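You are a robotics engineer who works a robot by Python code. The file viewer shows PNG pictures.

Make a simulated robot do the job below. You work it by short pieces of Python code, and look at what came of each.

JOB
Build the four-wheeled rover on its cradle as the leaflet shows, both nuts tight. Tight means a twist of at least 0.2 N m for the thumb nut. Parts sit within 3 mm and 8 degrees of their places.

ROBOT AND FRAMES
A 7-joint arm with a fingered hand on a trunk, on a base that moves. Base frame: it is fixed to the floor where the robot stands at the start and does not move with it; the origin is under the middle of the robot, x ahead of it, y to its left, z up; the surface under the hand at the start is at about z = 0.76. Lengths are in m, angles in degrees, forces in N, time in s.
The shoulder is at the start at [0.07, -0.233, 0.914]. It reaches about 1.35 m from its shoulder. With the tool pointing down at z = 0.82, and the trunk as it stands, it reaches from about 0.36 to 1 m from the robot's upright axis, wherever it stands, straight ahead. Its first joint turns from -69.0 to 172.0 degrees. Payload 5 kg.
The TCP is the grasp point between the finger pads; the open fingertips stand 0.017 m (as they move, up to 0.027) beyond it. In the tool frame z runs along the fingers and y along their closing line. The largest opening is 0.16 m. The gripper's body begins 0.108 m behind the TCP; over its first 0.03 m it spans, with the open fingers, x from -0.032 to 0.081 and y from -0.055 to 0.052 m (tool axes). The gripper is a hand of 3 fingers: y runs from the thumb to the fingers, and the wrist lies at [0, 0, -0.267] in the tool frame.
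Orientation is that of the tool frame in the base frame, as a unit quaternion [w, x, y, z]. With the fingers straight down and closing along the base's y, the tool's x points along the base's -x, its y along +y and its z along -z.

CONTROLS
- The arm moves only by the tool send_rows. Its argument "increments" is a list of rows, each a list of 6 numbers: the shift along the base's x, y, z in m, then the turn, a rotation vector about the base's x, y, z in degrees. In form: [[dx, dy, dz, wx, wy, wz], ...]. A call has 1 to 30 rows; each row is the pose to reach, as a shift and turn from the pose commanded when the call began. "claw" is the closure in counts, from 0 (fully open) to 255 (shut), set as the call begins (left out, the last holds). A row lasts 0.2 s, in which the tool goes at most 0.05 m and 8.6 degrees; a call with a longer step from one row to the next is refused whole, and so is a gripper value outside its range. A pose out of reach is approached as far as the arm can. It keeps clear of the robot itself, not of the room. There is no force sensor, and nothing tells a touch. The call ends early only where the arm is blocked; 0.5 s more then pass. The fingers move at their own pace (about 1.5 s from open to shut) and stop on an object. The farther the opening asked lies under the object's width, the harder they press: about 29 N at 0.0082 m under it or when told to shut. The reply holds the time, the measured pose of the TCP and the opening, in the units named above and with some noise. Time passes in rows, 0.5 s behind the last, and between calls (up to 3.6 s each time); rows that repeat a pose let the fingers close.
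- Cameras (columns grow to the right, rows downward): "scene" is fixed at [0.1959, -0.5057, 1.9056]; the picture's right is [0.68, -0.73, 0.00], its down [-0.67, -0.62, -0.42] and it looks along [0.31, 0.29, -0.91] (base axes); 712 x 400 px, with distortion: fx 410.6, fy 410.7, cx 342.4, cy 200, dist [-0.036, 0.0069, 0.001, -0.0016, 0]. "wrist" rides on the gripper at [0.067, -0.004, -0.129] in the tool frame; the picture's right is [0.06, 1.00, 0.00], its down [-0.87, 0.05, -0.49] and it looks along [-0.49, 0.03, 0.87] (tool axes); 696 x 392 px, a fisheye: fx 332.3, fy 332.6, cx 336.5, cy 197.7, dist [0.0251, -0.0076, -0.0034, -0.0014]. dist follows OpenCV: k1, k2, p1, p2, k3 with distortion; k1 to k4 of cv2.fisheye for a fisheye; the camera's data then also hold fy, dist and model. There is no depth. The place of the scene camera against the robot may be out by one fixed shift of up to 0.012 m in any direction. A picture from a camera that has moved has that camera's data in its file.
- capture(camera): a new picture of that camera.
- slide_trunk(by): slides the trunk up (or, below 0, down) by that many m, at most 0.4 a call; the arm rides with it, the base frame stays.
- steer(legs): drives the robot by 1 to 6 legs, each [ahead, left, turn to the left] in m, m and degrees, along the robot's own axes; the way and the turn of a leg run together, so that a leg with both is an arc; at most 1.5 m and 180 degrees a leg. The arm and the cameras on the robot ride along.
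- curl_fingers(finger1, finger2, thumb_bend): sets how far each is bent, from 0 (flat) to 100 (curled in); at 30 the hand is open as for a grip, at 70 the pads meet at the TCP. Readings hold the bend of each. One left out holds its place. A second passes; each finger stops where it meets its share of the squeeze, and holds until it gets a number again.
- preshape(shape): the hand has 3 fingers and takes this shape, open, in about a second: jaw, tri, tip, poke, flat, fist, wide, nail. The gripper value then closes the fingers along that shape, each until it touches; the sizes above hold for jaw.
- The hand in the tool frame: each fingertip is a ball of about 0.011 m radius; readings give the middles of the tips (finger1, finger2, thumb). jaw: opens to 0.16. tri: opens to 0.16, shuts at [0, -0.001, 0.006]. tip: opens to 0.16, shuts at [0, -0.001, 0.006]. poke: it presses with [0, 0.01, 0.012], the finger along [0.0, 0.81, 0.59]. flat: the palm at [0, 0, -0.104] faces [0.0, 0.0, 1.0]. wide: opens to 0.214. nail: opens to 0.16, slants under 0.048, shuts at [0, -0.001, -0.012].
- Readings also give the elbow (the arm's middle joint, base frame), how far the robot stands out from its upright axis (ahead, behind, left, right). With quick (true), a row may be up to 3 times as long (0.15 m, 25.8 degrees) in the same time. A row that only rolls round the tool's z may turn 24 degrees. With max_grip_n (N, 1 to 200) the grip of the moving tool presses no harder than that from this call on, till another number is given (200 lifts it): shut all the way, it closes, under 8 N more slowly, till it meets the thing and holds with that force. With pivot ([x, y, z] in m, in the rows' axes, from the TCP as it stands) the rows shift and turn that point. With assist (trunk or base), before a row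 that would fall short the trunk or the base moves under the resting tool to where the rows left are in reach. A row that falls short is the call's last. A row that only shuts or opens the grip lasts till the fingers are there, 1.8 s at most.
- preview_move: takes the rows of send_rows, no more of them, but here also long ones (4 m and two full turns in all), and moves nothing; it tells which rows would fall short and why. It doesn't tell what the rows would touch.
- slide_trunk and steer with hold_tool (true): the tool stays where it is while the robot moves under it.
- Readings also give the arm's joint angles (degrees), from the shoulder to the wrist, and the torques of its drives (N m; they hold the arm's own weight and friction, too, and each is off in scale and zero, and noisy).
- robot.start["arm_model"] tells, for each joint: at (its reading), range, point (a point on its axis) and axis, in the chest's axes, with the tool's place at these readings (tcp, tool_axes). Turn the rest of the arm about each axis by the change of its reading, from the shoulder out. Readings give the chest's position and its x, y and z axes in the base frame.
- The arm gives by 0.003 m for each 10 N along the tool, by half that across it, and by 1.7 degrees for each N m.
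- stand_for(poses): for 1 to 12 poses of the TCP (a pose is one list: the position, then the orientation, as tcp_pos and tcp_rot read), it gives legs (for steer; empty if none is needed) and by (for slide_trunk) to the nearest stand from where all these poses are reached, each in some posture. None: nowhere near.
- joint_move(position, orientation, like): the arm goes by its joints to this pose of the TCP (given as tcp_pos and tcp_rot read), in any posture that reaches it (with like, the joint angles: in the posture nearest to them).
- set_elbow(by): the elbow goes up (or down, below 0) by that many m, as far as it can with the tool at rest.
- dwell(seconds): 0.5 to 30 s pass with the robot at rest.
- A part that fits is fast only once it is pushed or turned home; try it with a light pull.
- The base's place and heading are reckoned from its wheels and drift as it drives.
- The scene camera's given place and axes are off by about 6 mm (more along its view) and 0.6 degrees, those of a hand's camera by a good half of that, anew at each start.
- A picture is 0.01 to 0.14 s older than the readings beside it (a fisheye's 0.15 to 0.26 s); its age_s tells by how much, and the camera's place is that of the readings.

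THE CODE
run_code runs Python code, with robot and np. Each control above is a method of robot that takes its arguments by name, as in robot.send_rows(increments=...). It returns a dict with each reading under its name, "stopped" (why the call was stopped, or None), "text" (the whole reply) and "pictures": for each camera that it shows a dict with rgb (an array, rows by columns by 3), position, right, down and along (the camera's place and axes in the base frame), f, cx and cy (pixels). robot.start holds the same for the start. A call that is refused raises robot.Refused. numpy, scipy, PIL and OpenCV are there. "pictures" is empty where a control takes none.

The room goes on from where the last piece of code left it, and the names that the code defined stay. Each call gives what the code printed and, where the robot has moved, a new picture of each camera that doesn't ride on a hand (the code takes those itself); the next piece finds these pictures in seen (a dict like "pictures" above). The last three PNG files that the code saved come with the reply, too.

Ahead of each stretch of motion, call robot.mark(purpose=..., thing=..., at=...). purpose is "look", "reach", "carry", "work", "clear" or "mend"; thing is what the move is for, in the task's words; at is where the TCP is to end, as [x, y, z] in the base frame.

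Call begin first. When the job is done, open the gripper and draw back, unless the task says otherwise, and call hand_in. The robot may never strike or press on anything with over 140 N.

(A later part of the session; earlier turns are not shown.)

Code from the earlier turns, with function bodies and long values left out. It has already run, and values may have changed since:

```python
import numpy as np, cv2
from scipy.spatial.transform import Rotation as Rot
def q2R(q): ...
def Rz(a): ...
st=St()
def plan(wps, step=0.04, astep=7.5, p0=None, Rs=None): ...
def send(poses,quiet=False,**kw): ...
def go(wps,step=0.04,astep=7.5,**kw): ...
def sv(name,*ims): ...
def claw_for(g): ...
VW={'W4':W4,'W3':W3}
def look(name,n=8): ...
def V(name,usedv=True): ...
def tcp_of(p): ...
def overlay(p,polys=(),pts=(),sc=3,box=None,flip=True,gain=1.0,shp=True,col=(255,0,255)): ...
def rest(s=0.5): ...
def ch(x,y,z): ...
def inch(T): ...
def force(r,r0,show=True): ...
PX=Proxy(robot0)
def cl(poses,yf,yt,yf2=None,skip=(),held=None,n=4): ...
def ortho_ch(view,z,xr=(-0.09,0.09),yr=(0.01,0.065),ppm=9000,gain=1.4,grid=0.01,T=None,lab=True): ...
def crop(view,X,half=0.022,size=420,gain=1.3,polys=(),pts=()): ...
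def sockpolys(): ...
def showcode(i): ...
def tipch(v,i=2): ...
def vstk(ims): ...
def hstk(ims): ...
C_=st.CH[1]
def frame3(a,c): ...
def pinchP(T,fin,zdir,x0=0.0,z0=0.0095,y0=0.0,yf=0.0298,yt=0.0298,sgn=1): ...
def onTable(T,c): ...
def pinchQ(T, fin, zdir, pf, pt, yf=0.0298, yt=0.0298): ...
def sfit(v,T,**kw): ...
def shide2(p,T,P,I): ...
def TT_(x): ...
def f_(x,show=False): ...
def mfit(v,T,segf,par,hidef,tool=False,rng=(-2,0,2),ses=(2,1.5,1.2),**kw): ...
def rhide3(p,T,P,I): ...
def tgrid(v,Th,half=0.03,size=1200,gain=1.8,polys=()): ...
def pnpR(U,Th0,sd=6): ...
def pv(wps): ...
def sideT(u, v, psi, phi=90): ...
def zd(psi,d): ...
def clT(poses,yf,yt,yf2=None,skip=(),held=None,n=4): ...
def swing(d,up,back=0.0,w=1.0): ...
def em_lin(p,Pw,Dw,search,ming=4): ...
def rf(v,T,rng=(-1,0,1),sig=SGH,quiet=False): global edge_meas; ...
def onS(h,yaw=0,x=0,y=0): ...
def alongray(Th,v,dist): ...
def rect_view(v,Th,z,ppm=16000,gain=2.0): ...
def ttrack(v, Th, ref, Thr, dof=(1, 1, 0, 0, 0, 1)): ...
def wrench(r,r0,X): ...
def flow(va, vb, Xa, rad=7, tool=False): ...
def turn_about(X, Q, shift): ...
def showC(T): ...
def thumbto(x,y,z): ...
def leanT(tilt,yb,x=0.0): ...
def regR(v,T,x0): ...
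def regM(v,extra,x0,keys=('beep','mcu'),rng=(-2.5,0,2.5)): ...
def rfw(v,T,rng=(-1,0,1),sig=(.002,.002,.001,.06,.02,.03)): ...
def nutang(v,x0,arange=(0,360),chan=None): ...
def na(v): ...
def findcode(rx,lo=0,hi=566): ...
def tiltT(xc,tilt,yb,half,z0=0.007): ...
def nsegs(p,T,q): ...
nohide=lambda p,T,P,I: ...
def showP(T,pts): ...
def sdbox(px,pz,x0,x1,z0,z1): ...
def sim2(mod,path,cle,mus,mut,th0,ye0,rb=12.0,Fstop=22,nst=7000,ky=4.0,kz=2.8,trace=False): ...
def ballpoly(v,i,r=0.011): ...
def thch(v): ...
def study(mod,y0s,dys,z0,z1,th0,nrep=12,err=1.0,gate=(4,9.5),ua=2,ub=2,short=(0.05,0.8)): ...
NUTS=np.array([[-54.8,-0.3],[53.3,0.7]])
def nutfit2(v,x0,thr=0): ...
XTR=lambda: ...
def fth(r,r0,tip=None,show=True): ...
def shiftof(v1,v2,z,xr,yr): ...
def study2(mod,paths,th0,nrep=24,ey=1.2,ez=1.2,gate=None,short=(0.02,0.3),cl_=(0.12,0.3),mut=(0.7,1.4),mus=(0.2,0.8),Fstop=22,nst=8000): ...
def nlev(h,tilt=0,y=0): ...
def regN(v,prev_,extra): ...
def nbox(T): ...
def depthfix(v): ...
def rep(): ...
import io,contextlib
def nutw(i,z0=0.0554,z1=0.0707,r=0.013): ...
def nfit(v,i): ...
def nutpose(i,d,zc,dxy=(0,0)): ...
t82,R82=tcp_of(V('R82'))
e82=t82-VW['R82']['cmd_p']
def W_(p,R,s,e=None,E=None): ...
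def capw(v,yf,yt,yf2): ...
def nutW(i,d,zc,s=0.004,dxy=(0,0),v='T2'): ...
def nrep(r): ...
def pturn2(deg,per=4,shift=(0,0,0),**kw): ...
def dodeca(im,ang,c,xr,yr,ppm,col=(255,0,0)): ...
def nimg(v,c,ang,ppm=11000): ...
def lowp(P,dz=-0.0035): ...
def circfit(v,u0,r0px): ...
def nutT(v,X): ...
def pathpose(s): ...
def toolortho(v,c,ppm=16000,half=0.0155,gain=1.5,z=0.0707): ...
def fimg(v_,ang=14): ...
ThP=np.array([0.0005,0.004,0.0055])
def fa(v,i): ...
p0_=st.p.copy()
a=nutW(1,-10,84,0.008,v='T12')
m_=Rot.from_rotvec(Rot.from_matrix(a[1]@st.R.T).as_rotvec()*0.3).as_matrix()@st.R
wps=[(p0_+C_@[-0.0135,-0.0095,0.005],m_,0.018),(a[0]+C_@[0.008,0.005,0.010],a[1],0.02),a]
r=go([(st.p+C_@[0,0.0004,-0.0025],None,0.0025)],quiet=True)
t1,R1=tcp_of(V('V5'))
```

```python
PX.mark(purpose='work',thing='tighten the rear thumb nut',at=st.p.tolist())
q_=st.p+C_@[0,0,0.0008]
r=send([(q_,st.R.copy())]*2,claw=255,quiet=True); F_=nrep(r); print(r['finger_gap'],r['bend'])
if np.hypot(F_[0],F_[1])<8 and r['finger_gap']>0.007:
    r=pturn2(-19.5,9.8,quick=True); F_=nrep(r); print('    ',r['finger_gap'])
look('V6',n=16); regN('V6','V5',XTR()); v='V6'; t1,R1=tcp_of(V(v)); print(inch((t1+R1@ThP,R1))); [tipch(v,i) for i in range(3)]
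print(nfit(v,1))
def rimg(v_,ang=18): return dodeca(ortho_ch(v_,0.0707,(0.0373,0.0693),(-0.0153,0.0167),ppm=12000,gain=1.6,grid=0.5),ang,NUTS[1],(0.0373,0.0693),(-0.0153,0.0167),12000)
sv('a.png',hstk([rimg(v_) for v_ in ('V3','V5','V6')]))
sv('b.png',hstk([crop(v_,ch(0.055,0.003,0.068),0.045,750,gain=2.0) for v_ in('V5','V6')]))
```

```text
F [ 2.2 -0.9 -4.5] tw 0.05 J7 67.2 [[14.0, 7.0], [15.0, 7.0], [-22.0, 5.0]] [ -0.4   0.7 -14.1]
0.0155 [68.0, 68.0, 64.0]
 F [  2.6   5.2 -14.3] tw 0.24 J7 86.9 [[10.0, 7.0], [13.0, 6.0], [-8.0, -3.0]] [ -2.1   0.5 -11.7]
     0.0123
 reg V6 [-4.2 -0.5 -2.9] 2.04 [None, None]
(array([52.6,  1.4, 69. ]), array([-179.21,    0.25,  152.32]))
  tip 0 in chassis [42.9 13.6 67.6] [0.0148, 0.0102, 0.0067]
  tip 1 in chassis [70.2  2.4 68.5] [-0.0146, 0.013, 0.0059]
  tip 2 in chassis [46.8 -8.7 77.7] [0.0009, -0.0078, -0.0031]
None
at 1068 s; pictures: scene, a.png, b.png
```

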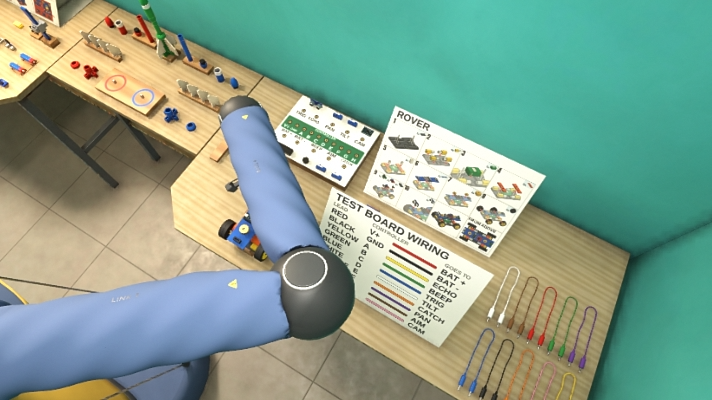

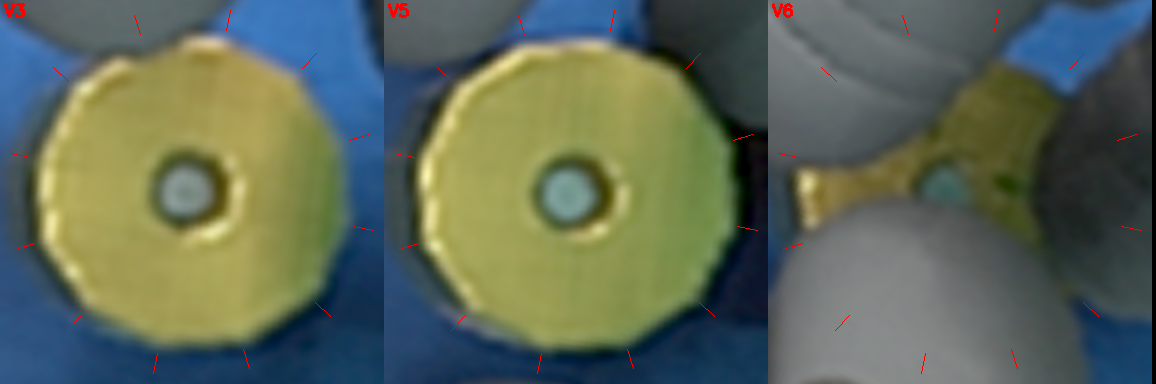

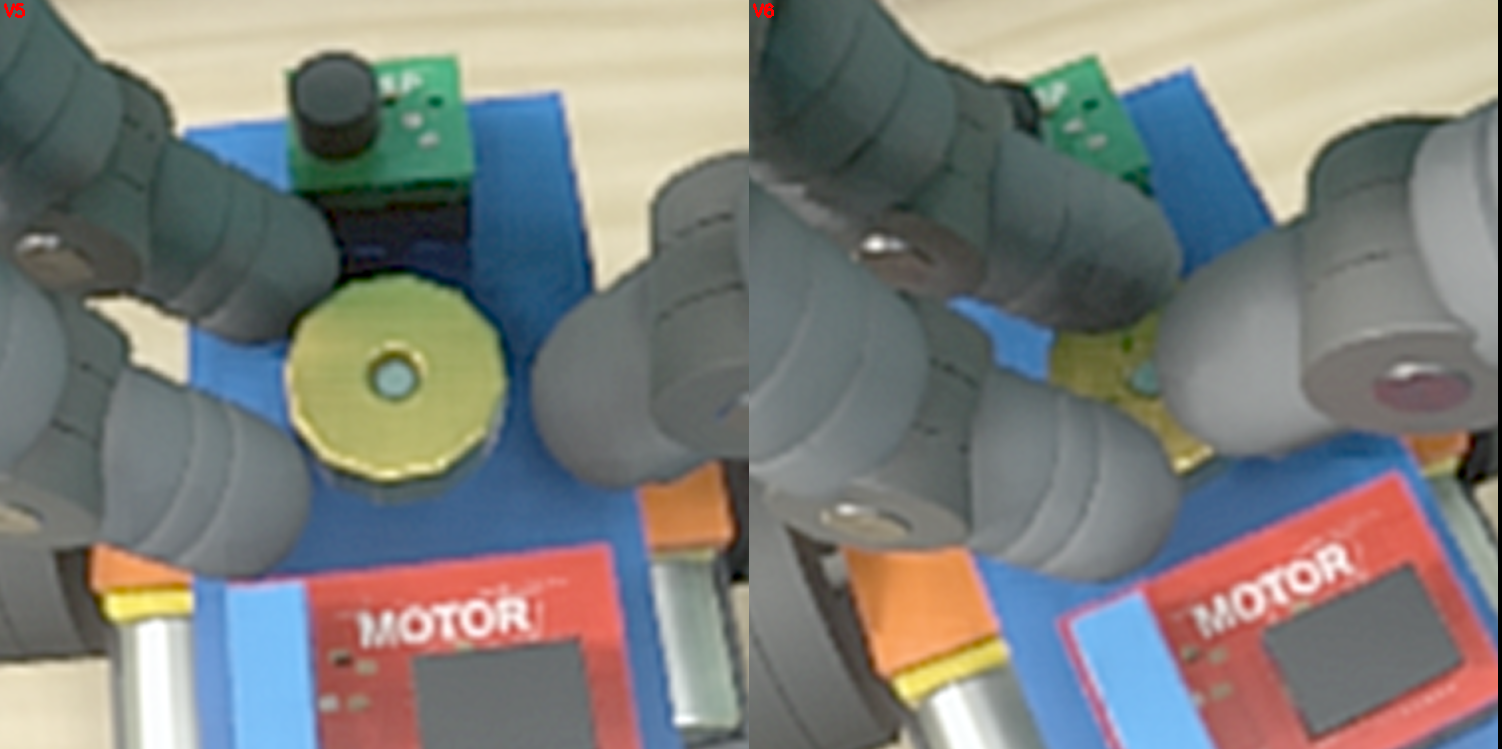

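```python
L=[l for l in st.log if 405<l['clock']<517]
for l in L:
    tw=l['joint torques'][6]-0.59
    if abs(tw)>0.2: print(round(l['clock'],1),l['shape'],round(tw,2),l['joint angles'][6],(np.array(l['fingertips'])[:,1:]*1000).round(1).tolist(),np.round(C_.T@(np.array(l['tcp_pos'])-l['cp'])*1000,1),inch((np.array(l['tcp_pos']),q2R(l['tcp_rot']))))
print(findcode(r"look\('N(3|18|21)'|look\('M3[3-8]'",0,698))
```

```text
412.1 jaw -0.65 41.8 [[17.0, 7.0], [15.0, 6.7], [-18.4, 4.5]] [4.1 0.4 3.4] (array([59.6, -2. , 77.4]), array([-179.78,    1.4 , -146.41]))
431.1 jaw 0.2 80.3 [[12.9, 4.1], [9.9, 4.0], [-12.5, 1.0]] [ 1.8 -0.2  4.6] (array([55.8, -1.9, 83. ]), array([-179.97,    0.46,  175.45]))
433.6 jaw 0.31 104.8 [[14.2, 3.9], [11.3, 3.6], [-10.7, 0.3]] [ 3.  -1.2  9.7] (array([55.6, -2.7, 82.1]), array([1.7953e+02, 4.0000e-02, 1.4993e+02]))
435.2 jaw 0.47 130.6 [[14.2, 3.9], [11.3, 3.6], [-10.7, 0.3]] [ 1.8 -1.7 10.7] (array([54. , -2.7, 83.1]), array([180.  ,   0.  , 123.89]))
512.7 jaw 0.29 -56.3 [[13.7, 4.2], [14.8, 3.4], [-9.8, -0.2]] [ 0.1 -0.5  8.1] (array([-51.3,   0.7,  82.2]), array([179.84,   0.2 , -36.12]))
514.0 jaw 0.35 -31.3 [[12.0, 3.9], [16.9, 5.5], [-9.1, -1.6]] [ 3.  -2.7  7. ] (array([-48. ,  -2. ,  81.1]), array([-179.84,    0.2 ,  -62.01]))
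514.5 jaw 0.4 -31.3 [[12.0, 3.9], [16.9, 5.5], [-9.1, -1.6]] [ 4.4 -2.7 11.3] (array([-48.1,  -2. ,  80.9]), array([-1.7964e+02,  4.0000e-02, -6.2120e+01]))
515.7 jaw 0.58 -13.9 [[12.0, 3.9], [16.9, 5.5], [-9.1, -1.6]] [ 2.8 -1.6 11.5] (array([-49.5,  -1.3,  81.1]), array([-179.91,   -0.35,  -79.57]))
516.5 jaw 0.24 -13.3 [[12.0, 3.9], [16.9, 5.5], [-8.3, 0.1]] [-0.4 -2.4  0.8] (array([-49.8,  -2.8,  82.9]), array([179.87,  -0.22, -80.24]))
[228, 235, 239, 252]
at 1068 s; pictures: none, as the robot has not moved
```

```python
PX.mark(purpose='clear',thing='rear thumb nut',at=nutpose(1,-10,80)[0].tolist())
c=st.p+st.R@ThP
def about(c,deg,sh): 
    Q=Rz(deg); return (c+Q@(st.p-c)+C_@np.array(sh)*0.001,Q@st.R)
r=send([about(c,2,(-1,0,4)),about(c,9,(-1,0,9)),about(c,17,(-0.5,0,13)),about(c,19.5,(0,0,15))],claw=claw_for(0.019),quiet=True); F_=nrep(r)
look('V7',n=20); regN('V7','V3',XTR()); t1,R1=tcp_of(V('V7')); print(inch((t1+R1@ThP,R1)),nfit('V7',1))
sv('a.png',hstk([rimg(v_) for v_ in ('V3','V5','V7')]))
sv('b.png',hstk([crop(v_,ch(0.055,0.003,0.068),0.05,750,gain=2.0) for v_ in('V3','V7')]))
```

```text
F [-0.1  0.1 -0.1] tw 0.0 J7 67.8 [[21.0, 6.0], [20.0, 6.0], [-23.0, 5.0]] [ 1.4  2.6 -1.3]
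 reg V7 [-4.   1.  -2.8] -0.4 [None, ([53.3, 0.7], 23.7, 115)]
(array([53.3,  0.9, 81.7]), array([1.7994e+02, 3.0000e-02, 1.6872e+02])) ([53.3, 0.7], 12.86, 23.8, 115)
at 1069 s; pictures: scene, a.png, b.png
```

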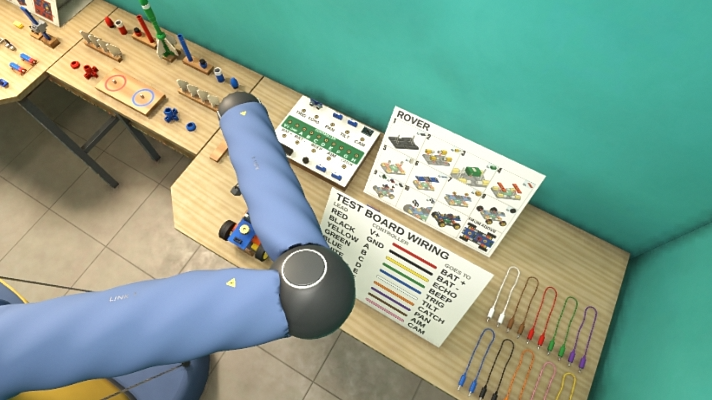

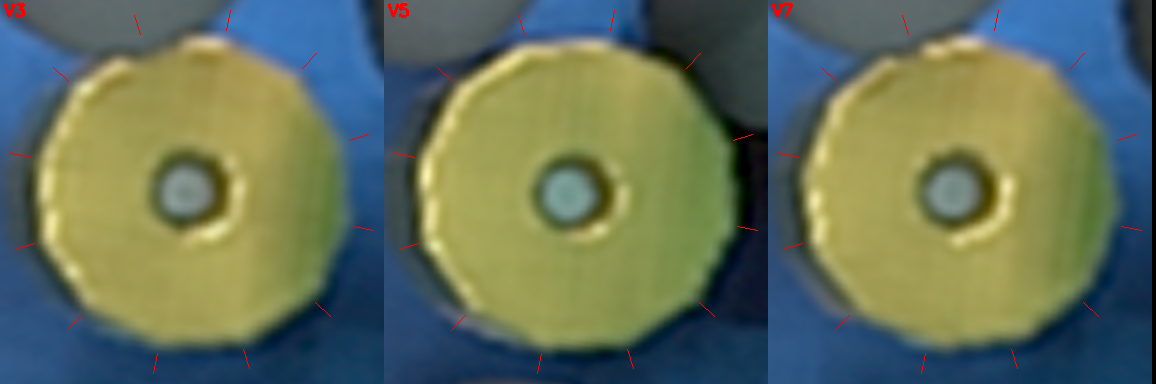

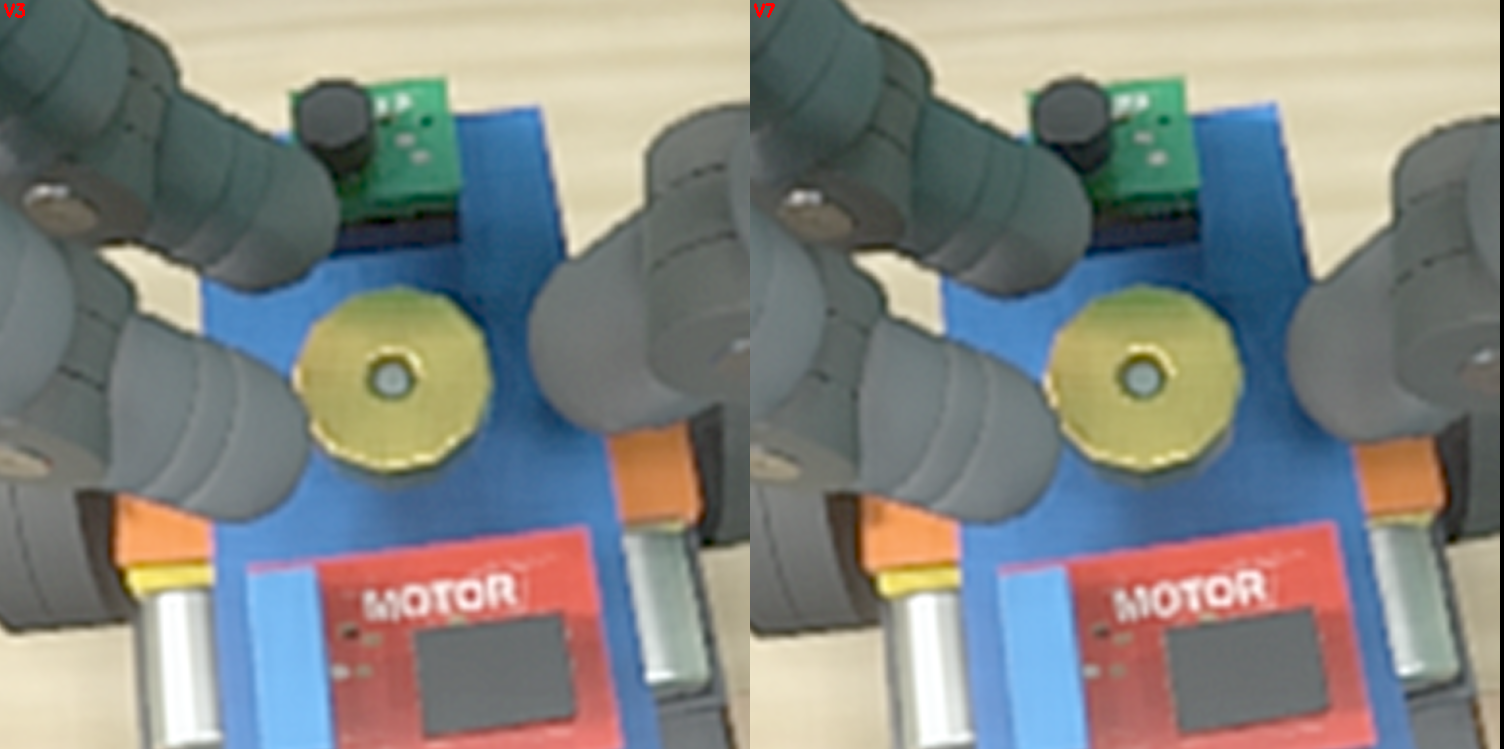

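```python
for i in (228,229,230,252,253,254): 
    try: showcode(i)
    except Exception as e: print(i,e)
print(findcode(r"look\('U[3-9]'|'U%d'",0,692))
```

```text
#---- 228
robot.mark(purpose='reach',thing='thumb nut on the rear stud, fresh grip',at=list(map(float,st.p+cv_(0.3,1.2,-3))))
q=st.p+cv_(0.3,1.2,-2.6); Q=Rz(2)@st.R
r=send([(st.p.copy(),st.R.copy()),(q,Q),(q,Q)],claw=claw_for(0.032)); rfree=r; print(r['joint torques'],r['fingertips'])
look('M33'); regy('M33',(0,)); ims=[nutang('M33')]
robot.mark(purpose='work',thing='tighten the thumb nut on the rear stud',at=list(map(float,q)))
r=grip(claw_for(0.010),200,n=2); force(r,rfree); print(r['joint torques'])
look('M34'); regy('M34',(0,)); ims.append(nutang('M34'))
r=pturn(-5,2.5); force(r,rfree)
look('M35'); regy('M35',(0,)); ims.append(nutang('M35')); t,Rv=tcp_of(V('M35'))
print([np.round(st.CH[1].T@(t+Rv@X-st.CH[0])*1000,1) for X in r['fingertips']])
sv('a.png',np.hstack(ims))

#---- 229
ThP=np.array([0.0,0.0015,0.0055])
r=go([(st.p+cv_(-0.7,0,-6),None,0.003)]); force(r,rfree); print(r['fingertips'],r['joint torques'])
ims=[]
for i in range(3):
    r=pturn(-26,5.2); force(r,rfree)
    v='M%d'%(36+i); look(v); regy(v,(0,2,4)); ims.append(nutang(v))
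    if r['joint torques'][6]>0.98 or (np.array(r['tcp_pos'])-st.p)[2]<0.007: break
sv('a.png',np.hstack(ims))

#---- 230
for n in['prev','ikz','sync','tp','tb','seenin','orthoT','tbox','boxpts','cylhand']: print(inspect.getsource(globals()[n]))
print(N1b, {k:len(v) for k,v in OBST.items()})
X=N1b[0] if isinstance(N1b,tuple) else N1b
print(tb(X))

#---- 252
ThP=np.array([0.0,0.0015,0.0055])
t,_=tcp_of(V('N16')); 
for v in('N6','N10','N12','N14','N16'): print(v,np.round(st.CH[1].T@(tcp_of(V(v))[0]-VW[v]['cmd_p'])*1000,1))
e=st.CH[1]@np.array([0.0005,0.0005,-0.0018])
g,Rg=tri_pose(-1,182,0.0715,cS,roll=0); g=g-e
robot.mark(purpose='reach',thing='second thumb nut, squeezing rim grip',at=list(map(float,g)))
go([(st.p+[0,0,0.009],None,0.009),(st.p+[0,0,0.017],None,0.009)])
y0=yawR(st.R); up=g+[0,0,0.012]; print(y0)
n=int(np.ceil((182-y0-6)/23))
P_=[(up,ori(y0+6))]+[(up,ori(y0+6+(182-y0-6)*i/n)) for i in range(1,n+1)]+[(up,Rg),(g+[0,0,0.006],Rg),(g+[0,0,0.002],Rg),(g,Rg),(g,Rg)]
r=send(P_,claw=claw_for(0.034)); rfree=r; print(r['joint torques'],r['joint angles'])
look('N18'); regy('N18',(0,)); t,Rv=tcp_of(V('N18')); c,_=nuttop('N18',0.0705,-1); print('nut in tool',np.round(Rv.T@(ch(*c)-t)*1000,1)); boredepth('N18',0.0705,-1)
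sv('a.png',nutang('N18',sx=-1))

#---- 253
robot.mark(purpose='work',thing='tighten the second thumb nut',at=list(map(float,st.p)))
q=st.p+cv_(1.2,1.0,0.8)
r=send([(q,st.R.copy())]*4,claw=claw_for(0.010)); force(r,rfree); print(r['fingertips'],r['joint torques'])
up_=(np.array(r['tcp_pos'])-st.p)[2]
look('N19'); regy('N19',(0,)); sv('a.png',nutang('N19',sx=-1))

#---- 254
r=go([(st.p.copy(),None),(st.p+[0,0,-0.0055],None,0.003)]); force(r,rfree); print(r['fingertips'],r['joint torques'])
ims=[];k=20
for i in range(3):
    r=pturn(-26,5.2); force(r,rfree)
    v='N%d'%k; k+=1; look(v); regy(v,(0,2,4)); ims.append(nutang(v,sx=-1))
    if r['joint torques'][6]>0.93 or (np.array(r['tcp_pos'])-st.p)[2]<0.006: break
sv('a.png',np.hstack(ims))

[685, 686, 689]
at 1069 s; pictures: none, as the robot has not moved
```

```python
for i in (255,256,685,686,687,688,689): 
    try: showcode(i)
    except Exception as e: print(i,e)
def loglist(t0,t1,ref):
    for l in [l for l in st.log if t0<l['clock']<t1]:
        with contextlib.redirect_stdout(io.StringIO()): F=force(l,VW[ref]['rd'])
        print(round(l['clock'],1),np.round(F,1),l['joint angles'][6],round(l['joint torques'][6]-0.59,2),(np.array(l['fingertips'])[:,1:]*1000).round(0).tolist(),np.round(C_.T@(np.array(l['tcp_pos'])-l['cp'])*1000,1))
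loglist(427,437,'M33'); print(); loglist(508,517,'N18'); print(); loglist(1007,1018,'U2')
```

```text
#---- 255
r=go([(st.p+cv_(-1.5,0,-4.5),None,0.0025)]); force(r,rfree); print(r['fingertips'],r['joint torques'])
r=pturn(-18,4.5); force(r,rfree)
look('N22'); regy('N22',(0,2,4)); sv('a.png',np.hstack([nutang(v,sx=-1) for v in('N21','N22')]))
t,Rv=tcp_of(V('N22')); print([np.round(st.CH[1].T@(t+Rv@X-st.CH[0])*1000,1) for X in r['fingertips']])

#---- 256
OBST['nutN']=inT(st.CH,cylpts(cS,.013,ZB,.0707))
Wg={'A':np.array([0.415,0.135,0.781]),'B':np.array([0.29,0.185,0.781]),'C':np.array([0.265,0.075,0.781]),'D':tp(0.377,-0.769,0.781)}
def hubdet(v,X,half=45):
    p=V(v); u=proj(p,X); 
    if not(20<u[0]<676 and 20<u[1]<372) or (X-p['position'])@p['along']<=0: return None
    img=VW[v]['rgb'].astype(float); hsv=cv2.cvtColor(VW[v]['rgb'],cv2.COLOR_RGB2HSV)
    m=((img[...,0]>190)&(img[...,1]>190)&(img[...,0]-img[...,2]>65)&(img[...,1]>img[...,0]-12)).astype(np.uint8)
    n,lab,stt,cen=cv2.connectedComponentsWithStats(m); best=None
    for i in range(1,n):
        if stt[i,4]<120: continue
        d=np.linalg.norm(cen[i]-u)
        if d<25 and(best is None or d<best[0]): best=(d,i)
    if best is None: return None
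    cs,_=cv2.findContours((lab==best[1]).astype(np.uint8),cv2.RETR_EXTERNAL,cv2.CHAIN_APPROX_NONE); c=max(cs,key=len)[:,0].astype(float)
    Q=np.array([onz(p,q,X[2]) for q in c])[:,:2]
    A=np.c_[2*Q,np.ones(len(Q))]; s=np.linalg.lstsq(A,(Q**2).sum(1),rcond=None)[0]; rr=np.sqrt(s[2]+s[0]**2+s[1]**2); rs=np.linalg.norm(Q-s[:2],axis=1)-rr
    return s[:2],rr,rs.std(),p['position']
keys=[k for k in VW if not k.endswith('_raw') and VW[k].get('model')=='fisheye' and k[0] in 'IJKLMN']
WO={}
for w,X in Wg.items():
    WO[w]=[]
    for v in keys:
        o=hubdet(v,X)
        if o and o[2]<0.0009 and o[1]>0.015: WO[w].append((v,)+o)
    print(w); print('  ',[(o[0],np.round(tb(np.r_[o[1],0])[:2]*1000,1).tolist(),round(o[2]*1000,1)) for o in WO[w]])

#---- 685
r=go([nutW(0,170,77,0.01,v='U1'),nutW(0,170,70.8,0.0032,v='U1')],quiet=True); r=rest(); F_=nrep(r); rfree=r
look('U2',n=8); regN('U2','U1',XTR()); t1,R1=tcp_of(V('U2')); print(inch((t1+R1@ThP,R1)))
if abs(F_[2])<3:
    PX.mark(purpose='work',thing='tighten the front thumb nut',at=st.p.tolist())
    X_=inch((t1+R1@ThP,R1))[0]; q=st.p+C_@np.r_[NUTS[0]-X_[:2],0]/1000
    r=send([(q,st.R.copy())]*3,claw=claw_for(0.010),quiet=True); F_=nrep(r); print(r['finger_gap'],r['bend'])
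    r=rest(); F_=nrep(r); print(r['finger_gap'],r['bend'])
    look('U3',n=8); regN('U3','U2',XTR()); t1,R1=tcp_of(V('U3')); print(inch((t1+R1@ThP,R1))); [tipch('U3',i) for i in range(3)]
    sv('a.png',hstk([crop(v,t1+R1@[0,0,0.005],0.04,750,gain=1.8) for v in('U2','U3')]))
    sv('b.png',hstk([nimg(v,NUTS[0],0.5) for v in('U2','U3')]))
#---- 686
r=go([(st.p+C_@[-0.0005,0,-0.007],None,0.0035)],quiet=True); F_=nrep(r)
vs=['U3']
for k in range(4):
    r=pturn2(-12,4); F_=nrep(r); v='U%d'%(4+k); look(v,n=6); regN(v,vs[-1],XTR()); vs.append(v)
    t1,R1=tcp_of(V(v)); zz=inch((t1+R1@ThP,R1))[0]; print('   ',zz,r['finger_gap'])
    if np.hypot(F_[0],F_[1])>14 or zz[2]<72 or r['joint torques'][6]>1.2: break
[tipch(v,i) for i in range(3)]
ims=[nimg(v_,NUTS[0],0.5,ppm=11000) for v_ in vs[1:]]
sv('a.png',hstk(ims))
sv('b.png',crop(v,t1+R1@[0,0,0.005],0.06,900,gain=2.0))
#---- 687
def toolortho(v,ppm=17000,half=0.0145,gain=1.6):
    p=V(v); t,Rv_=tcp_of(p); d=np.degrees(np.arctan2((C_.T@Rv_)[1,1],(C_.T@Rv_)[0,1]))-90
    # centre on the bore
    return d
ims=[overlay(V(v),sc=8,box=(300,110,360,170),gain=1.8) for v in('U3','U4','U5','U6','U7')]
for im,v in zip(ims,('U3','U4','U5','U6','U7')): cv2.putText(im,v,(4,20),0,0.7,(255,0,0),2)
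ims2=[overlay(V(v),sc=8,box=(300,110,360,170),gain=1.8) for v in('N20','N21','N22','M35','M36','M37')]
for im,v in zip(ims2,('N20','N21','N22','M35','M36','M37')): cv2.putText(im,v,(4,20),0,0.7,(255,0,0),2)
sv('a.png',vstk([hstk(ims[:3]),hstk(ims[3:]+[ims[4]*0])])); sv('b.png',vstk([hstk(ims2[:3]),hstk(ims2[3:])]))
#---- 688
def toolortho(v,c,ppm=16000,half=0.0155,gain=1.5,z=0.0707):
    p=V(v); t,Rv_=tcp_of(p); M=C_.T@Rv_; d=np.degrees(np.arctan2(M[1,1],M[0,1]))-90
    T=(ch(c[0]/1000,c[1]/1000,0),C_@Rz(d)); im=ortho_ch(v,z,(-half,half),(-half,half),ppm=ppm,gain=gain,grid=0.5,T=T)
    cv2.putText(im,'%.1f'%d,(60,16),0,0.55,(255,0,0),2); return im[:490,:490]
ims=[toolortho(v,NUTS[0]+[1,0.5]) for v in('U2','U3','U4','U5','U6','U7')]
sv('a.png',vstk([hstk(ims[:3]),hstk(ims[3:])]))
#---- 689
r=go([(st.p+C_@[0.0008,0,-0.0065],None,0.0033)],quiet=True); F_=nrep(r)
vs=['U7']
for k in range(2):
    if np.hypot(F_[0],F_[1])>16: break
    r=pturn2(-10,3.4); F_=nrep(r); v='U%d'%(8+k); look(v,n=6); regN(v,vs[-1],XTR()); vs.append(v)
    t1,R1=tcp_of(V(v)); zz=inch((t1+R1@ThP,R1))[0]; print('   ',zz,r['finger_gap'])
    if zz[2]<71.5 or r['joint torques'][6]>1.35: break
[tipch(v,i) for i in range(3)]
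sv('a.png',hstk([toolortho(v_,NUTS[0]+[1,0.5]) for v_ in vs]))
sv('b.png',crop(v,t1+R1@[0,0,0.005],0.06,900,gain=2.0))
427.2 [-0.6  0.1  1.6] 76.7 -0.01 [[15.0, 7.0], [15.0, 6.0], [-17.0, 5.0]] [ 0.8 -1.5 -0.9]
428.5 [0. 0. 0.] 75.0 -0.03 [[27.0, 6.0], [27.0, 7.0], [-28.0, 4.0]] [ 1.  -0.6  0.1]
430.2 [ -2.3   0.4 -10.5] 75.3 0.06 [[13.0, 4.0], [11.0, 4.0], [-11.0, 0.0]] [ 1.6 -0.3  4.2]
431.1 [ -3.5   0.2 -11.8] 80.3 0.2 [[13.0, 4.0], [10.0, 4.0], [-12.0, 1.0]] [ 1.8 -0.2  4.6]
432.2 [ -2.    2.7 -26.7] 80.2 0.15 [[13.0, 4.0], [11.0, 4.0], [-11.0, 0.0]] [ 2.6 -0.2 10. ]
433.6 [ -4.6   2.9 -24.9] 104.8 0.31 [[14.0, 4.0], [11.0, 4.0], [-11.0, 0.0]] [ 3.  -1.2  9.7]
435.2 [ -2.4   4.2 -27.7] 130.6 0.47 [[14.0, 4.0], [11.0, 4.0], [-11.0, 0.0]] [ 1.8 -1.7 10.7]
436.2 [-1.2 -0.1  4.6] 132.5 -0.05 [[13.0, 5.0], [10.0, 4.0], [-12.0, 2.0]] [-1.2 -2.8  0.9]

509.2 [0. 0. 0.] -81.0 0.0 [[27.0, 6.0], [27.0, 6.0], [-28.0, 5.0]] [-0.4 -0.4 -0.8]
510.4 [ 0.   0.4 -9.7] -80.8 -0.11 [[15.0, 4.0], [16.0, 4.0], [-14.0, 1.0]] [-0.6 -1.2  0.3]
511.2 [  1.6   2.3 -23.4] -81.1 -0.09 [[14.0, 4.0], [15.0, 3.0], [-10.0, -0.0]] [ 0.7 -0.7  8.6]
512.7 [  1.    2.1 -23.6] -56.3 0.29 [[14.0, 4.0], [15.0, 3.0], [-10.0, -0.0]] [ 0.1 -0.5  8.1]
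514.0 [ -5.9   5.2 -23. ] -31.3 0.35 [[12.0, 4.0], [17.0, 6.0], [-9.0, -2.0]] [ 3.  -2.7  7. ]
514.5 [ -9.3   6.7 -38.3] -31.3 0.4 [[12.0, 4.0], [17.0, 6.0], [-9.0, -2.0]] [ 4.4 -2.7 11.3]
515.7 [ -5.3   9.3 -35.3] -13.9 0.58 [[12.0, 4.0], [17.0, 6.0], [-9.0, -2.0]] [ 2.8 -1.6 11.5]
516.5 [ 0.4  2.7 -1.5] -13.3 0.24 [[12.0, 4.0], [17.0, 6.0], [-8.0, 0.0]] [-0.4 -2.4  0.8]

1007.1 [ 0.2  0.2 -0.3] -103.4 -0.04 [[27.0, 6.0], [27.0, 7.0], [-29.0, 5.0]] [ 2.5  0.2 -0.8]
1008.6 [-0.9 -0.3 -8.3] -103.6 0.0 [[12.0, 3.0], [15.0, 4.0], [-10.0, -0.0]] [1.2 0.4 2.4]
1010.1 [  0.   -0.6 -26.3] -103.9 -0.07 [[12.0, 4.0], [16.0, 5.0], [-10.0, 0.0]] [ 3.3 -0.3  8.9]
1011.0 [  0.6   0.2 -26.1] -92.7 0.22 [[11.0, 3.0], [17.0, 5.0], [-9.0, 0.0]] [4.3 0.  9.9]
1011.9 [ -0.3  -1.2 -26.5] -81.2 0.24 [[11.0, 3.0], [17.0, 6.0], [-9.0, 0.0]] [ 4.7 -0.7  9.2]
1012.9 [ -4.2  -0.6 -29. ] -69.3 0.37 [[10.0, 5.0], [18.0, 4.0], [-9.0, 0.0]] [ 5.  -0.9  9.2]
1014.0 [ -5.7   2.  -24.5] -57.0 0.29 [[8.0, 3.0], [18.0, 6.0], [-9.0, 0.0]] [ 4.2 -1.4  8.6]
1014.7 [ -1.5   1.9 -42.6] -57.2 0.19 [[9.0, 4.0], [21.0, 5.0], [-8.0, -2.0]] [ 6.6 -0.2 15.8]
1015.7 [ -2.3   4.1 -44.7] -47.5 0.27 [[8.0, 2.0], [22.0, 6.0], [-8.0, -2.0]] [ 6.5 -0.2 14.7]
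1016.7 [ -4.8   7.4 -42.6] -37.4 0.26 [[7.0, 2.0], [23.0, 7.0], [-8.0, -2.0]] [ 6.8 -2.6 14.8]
at 1069 s; pictures: none, as the robot has not moved
```

```python
loglist(980,1001,'T7'); print(); loglist(1022,1040,'U11')
print(findcode(r"look\('T(8|9|10|14|15|16)'|'T%d'",0,692))
```

```text
981.2 [0. 0. 0.] 52.2 -0.05 [[31.0, 7.0], [70.0, 6.0], [-33.0, 5.0]] [ 2.8 -0.9  0.2]
981.8 [-0.1 -0.2  1. ] 52.2 -0.02 [[31.0, 7.0], [70.0, 6.0], [-33.0, 5.0]] [ 2.1  0.7 -1.2]
984.0 [ 2.  -1.7 -1.4] 52.2 0.0 [[16.0, 7.0], [70.0, 6.0], [-19.0, 5.0]] [ 1.7 -0.3 -0.8]
986.4 [ 5.1 -2.9  0. ] 65.6 -0.01 [[13.0, 5.0], [70.0, 6.0], [-18.0, 3.0]] [ 1.5  0.7 -1.8]
987.5 [ 2.3  1.1 -1.1] 78.2 -0.07 [[15.0, 7.0], [70.0, 6.0], [-17.0, 5.0]] [ 2.3 -0.5 -1.1]
989.3 [-0.1  0.2 -0.7] 78.8 -0.03 [[24.0, 7.0], [70.0, 6.0], [-26.0, 5.0]] [ 1.1 -0.8 -0.2]
990.4 [-0.   0.2 -0.4] 75.6 0.03 [[14.0, 6.0], [57.0, 6.0], [-14.0, 5.0]] [ 2.6  1.8 -1.7]
993.6 [ 0.3  0.2 -2. ] 73.9 -0.05 [[11.0, 6.0], [14.0, 6.0], [-12.0, 4.0]] [ 1.9 -0.  -0.6]
994.9 [  3.2  -0.9 -25.5] 73.6 0.0 [[11.0, 5.0], [12.0, 6.0], [-10.0, 3.0]] [2.6 0.9 8.7]
995.6 [  5.3   2.  -34.9] 73.7 0.04 [[11.0, 5.0], [12.0, 6.0], [-10.0, 3.0]] [ 2.7  1.1 12.1]
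996.7 [  2.6  -0.  -27.2] 86.8 0.01 [[9.0, 2.0], [13.0, 6.0], [-14.0, 5.0]] [2.7 2.3 8.7]
997.8 [  2.6  -0.1 -27.6] 99.4 0.48 [[7.0, 2.0], [13.0, 6.0], [-10.0, 3.0]] [3.1 1.2 9.3]
998.7 [-0.   0.  -0.8] 93.8 0.03 [[10.0, 5.0], [9.0, 4.0], [-7.0, 1.0]] [ 2.3 -0.6 -0.3]
999.8 [-0.3  0.2 -0.8] 73.7 0.1 [[24.0, 7.0], [25.0, 5.0], [-26.0, 5.0]] [ 2.2 -0.5 -2.4]

1023.9 [-0.3  2.7  1.1] -107.0 0.01 [[17.0, 6.0], [18.0, 5.0], [-18.0, 2.0]] [ 2.2 -1.5 -2. ]
1024.6 [1.  0.9 1.3] -102.9 -0.14 [[17.0, 6.0], [18.0, 4.0], [-18.0, 2.0]] [ 2.  -1.4 -1.7]
1025.5 [-0.5  1.9 -0.7] -98.1 0.16 [[16.0, 6.0], [18.0, 4.0], [-18.0, 2.0]] [ 2.1 -1.  -0.5]
1026.3 [-0.8  3.8 -1.5] -94.3 0.09 [[16.0, 5.0], [18.0, 5.0], [-18.0, 2.0]] [ 1.5 -1.1 -0.3]
1027.0 [-1.   3.6 -2.9] -89.6 0.01 [[14.0, 6.0], [19.0, 6.0], [-17.0, 3.0]] [ 4.3 -0.9  0.5]
1028.3 [-1.3  0.2  0.1] -89.4 0.03 [[22.0, 6.0], [23.0, 6.0], [-23.0, 3.0]] [ 3.2 -0.9 -1. ]
1029.4 [ 0.  -0.3  0.3] -108.0 0.07 [[24.0, 6.0], [25.0, 7.0], [-25.0, 5.0]] [ 1.8  0.1 -0.1]
1030.9 [ 0.5 -2.4  0.4] -108.0 0.01 [[13.0, 4.0], [14.0, 5.0], [-13.0, 2.0]] [ 2.3  0.3 -2.1]
1031.7 [ 0.8 -0.4 -2.4] -105.4 0.04 [[12.0, 5.0], [15.0, 5.0], [-14.0, 3.0]] [ 2.4  0.1 -2. ]
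1032.2 [-1.6 -2.  -1.3] -102.3 -0.14 [[12.0, 5.0], [15.0, 5.0], [-14.0, 3.0]] [ 2.3 -0.2 -1.8]
1032.8 [-0.5 -1.1 -2.1] -99.2 0.16 [[12.0, 6.0], [15.0, 5.0], [-15.0, 4.0]] [ 2.8 -1.3 -1. ]
1033.4 [-0.6  0.5 -1.6] -96.5 0.11 [[12.0, 5.0], [16.0, 5.0], [-15.0, 4.0]] [ 3.3 -0.4  0.5]
1034.0 [-2.1 -1.  -1.3] -93.1 0.07 [[11.0, 6.0], [16.0, 5.0], [-15.0, 4.0]] [ 3.2 -0.7  0.5]
1034.7 [-1.7  0.5 -0.3] -90.3 0.13 [[12.0, 5.0], [16.0, 5.0], [-15.0, 4.0]] [ 2.9 -0.3  0.6]
1035.3 [-1.2 -0.1 -1.3] -90.2 0.05 [[12.0, 5.0], [15.0, 5.0], [-13.0, 3.0]] [3.1 0.2 0.7]
1036.2 [-4.1  0.3 -3.6] -85.4 0.15 [[12.0, 6.0], [15.0, 5.0], [-13.0, 3.0]] [3.2 0.1 0.8]
1037.1 [-4.3  0.5 -3.6] -80.6 0.24 [[12.0, 6.0], [16.0, 6.0], [-13.0, 3.0]] [3.8 0.6 0. ]
1038.0 [-7.8 -0.8 -2. ] -75.9 0.22 [[11.0, 6.0], [16.0, 6.0], [-11.0, 3.0]] [ 3.9  0.2 -0.1]
1038.9 [-8.9  1.4 -0.3] -70.8 0.24 [[10.0, 4.0], [16.0, 6.0], [-13.0, 3.0]] [ 3.8 -0.6 -1.5]
1039.8 [-3.2 -2.2  0. ] -79.5 -0.1 [[11.0, 5.0], [16.0, 6.0], [-13.0, 3.0]] [4.1 0.5 0.4]
[665, 667, 671, 674, 675]
at 1069 s; pictures: none, as the robot has not moved
```

```python
for l in [l for l in st.log if 676<l['clock']<716]:
    print(round(l['clock'],1),inch((np.array(l['tcp_pos']),q2R(l['tcp_rot'])))[0],np.round(C_.T@(np.array(l['tcp_pos'])-l['cp'])*1000,1),round(l['joint torques'][6]-0.59,2))
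print([(v,round(VW[v]['rd']['clock'],1),v in st.dv) for v in VW if 'rd' in VW[v] and 'clock' in VW[v]['rd'] and 680<VW[v]['rd']['clock']<730])
```

```text
676.6 [-31.  -41.9  94.1] [ 3.2 -1.5  2.6] 0.0
678.1 [-31.6 -41.7  91.3] [3.1 0.1 3.8] 0.07
679.4 [-32.4 -42.7  87.7] [2.4 1.2 4.7] 0.19
680.6 [-31.2 -41.6  88.2] [3.5 1.8 7.7] 0.15
683.0 [-26.8   2.8  76.9] [ 2.  -2.8 -1.5] 0.03
686.1 [-27.5   4.7  82.5] [ 1.3 -0.9  0.6] 0.06
693.4 [ -56.1 -122.2    6.2] [ 2.2 -3.   0.2] -0.03
695.6 [ -56.8 -122.   -19.9] [ 3.9 -2.3 -0.8] -0.01
696.8 [ -57.8 -119.8  -21.5] [ 2.9 -0.2  0.7] -0.05
700.3 [ -57.9 -120.4  -15.2] [ 2.7 -0.8 -2. ] -0.02
705.5 [96.7 -5.7 95.8] [ 2.9 -1.4 -1.9] 0.03
707.1 [93.4 -5.6 89.9] [ 1.4 -0.6 -1. ] -0.02
708.5 [93.1 -6.1 87.9] [ 1.2 -1.1  0.6] -0.04
709.5 [95.2 -6.8 87.2] [ 2.5 -1.8  0.1] 0.08
712.5 [ 66.4   5.  106. ] [ 2.3  0.6 -1. ] -0.02
714.7 [66.2 -4.9 99.2] [ 2.5 -0.1 -1.4] 0.11
[('G1', 693.9, True), ('G2', 696.1, True), ('G3', 696.8, False), ('G4', 698.1, True), ('G5', 700.3, True), ('G6', 702.3, True), ('Q24', 680.6, True), ('Q25', 684.1, True), ('Q26', 686.1, True), ('G7', 706.0, True), ('G8', 707.6, True), ('G9', 709.0, True), ('G10', 710.0, True), ('G11', 711.2, True), ('G12', 713.0, True), ('G13', 715.2, True), ('G14', 717.2, True), ('G15', 718.8, True), ('G16', 720.6, True), ('G17', 721.8, True), ('G18', 725.7, True), ('G19', 727.4, True), ('G20', 728.7, True), ('G21', 728.7, True), ('G22', 728.7, True), ('tmp0', 728.7, False), ('tmp1', 728.7, False), ('tmp2', 728.7, False), ('tmp3', 728.7, False), ('tmp4', 728.7, False), ('tmp5', 728.7, False), ('G23', 728.7, True)]
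at 1069 s; pictures: none, as the robot has not moved
```

```python
vs=['Q24','Q25','Q26','G7','G8','G9','G10','G11','G12','G14']
ims=[]
for v in vs:
    a=fa(v,1); b=fa(v,0); print(v,round(VW[v]['rd']['clock'],1),b,a)
    ims.append(rimg(v,4)[::1,::1])
sv('a.png',vstk([hstk([cv2.resize(i_,(300,300)) for i_ in ims[:5]]),hstk([cv2.resize(i_,(300,300)) for i_ in ims[5:]])]))
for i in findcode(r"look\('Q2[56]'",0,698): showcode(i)
```

```text
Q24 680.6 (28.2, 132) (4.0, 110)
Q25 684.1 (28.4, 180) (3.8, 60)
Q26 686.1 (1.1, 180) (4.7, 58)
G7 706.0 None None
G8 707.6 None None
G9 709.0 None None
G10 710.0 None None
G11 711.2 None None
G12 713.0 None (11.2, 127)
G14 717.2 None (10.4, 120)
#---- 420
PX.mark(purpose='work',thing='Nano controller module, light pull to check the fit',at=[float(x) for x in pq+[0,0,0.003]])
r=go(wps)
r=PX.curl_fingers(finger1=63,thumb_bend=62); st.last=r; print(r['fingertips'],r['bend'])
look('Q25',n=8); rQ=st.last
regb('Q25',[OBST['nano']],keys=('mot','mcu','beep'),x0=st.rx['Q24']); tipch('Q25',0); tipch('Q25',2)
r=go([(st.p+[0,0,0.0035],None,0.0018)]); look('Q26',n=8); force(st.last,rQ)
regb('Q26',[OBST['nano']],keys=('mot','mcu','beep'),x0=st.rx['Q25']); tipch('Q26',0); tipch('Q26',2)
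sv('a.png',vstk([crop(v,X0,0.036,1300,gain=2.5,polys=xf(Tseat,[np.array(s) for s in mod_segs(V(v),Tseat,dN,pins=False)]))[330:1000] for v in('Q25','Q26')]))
at 1069 s; pictures: a.png
```

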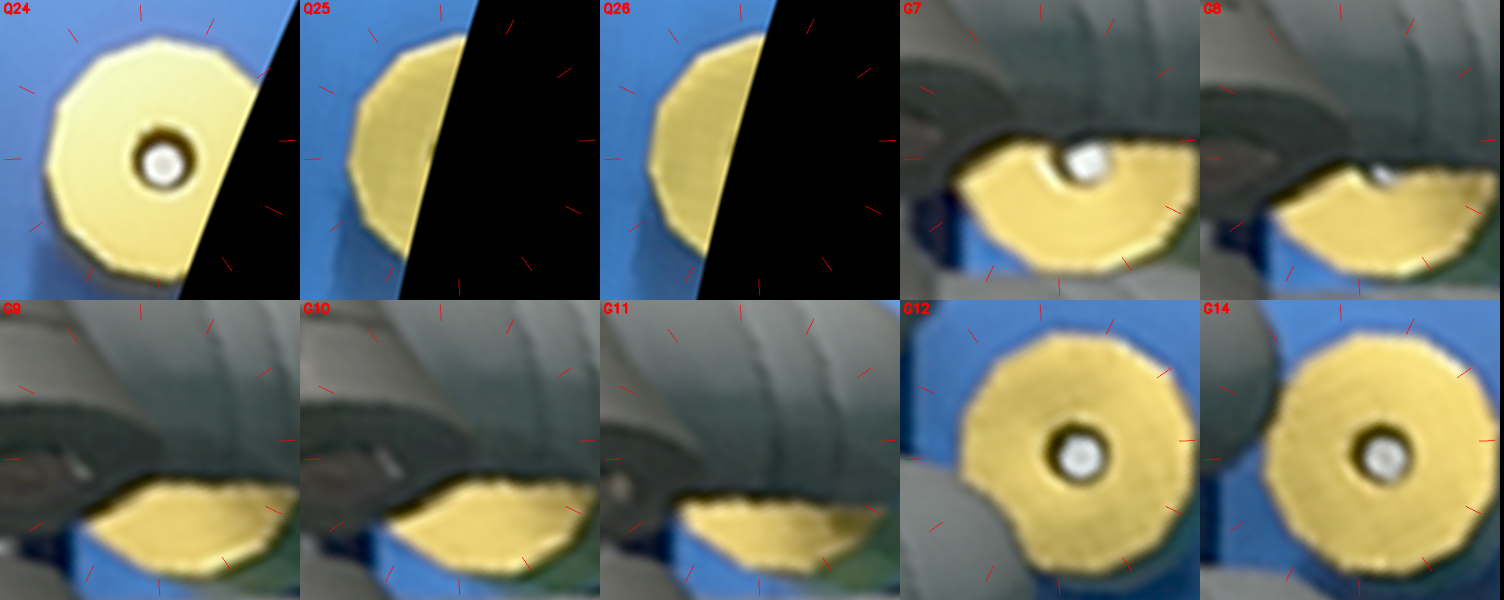

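```python
ThP=np.array([0.0,0.004,0.0055])
PX.mark(purpose='reach',thing='rear thumb nut, three fingertips on its top edge',at=nutpose(1,0,81)[0].tolist())
r=go([nutW(1,-6,88,0.007,v='V3')],astep=8.4,quiet=True)
r=go([nutW(1,0,87,0.007,v='V3')],astep=8.4,claw=255,quiet=True); rfree=r; F_=nrep(r)
look('V8',n=10); regN('V8','V7',XTR()); t1,R1=tcp_of(V('V8')); print(inch((t1+R1@ThP,R1))); [tipch('V8',i) for i in range(3)]
sv('a.png',hstk([crop(v_,ch(0.055,0.003,0.068),0.05,750,gain=2.0,polys=nutw(1,0.0707)+sockpolys()) for v_ in('V7','V8')]))
```

```text
F [0. 0. 0.] tw -0.05 J7 58.2 [[14.0, 7.0], [14.0, 7.0], [-16.0, 5.0]] [0. 0. 0.]
 reg V8 [-5.   1.4 -3.2] -1.66 [None, ([53.4, 0.4], 21.7, 40)]
(array([53.1, -1.1, 87.8]), array([ 1.7995e+02, -3.0000e-02,  1.7737e+02]))
  tip 0 in chassis [38.6  9.6 85.9] [0.015, 0.014, 0.0074]
  tip 1 in chassis [68.1  8.4 86.5] [-0.0145, 0.0142, 0.0068]
  tip 2 in chassis [ 51.6 -21.   88.4] [0.0006, -0.016, 0.0049]
at 1070 s; pictures: scene, a.png
```

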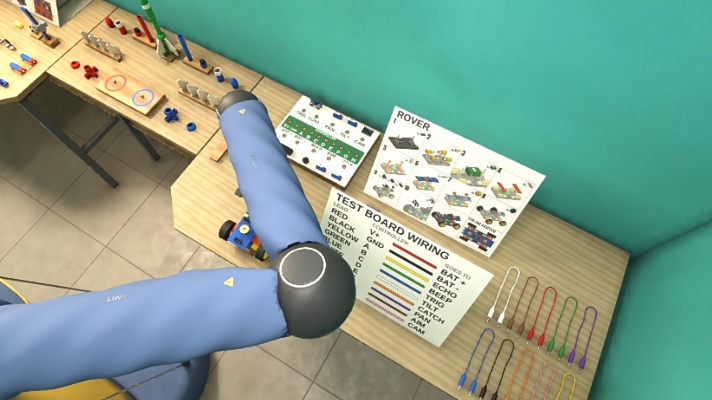

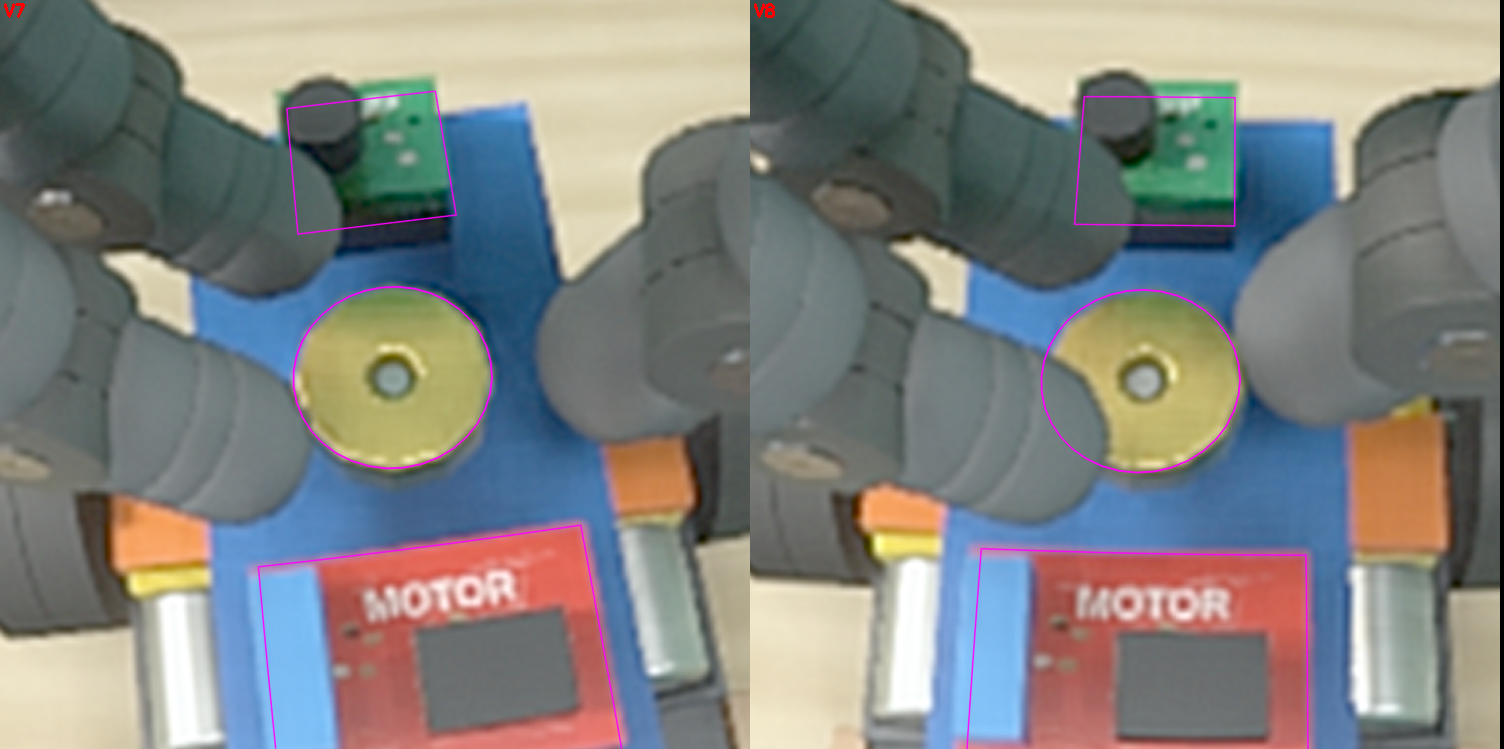

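```python
PX.mark(purpose='work',thing='tighten the rear thumb nut',at=nutpose(1,0,81)[0].tolist())
pA=st.p.copy(); RA=st.R.copy()
r=go([(pA+C_@[0.0001,0.0013,-0.004],None,0.004),(pA+C_@[-0.0015,0.0013,-0.0172],None,0.0045)],quiet=True); F_=nrep(r)
look('V9',n=10); regN('V9','V3',XTR()); t1,R1=tcp_of(V('V9')); print(inch((t1+R1@ThP,R1))); [tipch('V9',i) for i in range(3)]
sv('a.png',hstk([crop('V9',ch(0.055,0.003,0.068),0.05,750,gain=2.0,polys=pp) for pp in((),nutw(1,0.0707)+sockpolys())]))
```

```text
F [  0.9   4.2 -27.6] tw -0.01 J7 58.1 [[3.0, 4.0], [5.0, 3.0], [-4.0, 2.0]] [-0.4  1.6 -7.2]
 reg V9 [-3.9 -0.8 -1.5] -0.49 [None, None]
(array([53. ,  0.1, 80.8]), array([-179.87,    0.22,  178.58]))
  tip 0 in chassis [37.9 -0.1 82.4] [0.0151, 0.0034, 0.0038]
  tip 1 in chassis [68.1  0.4 83.3] [-0.0151, 0.0046, 0.003]
  tip 2 in chassis [52.7 -7.9 84.5] [0.0001, -0.004, 0.0018]
at 1072 s; pictures: scene, a.png
```

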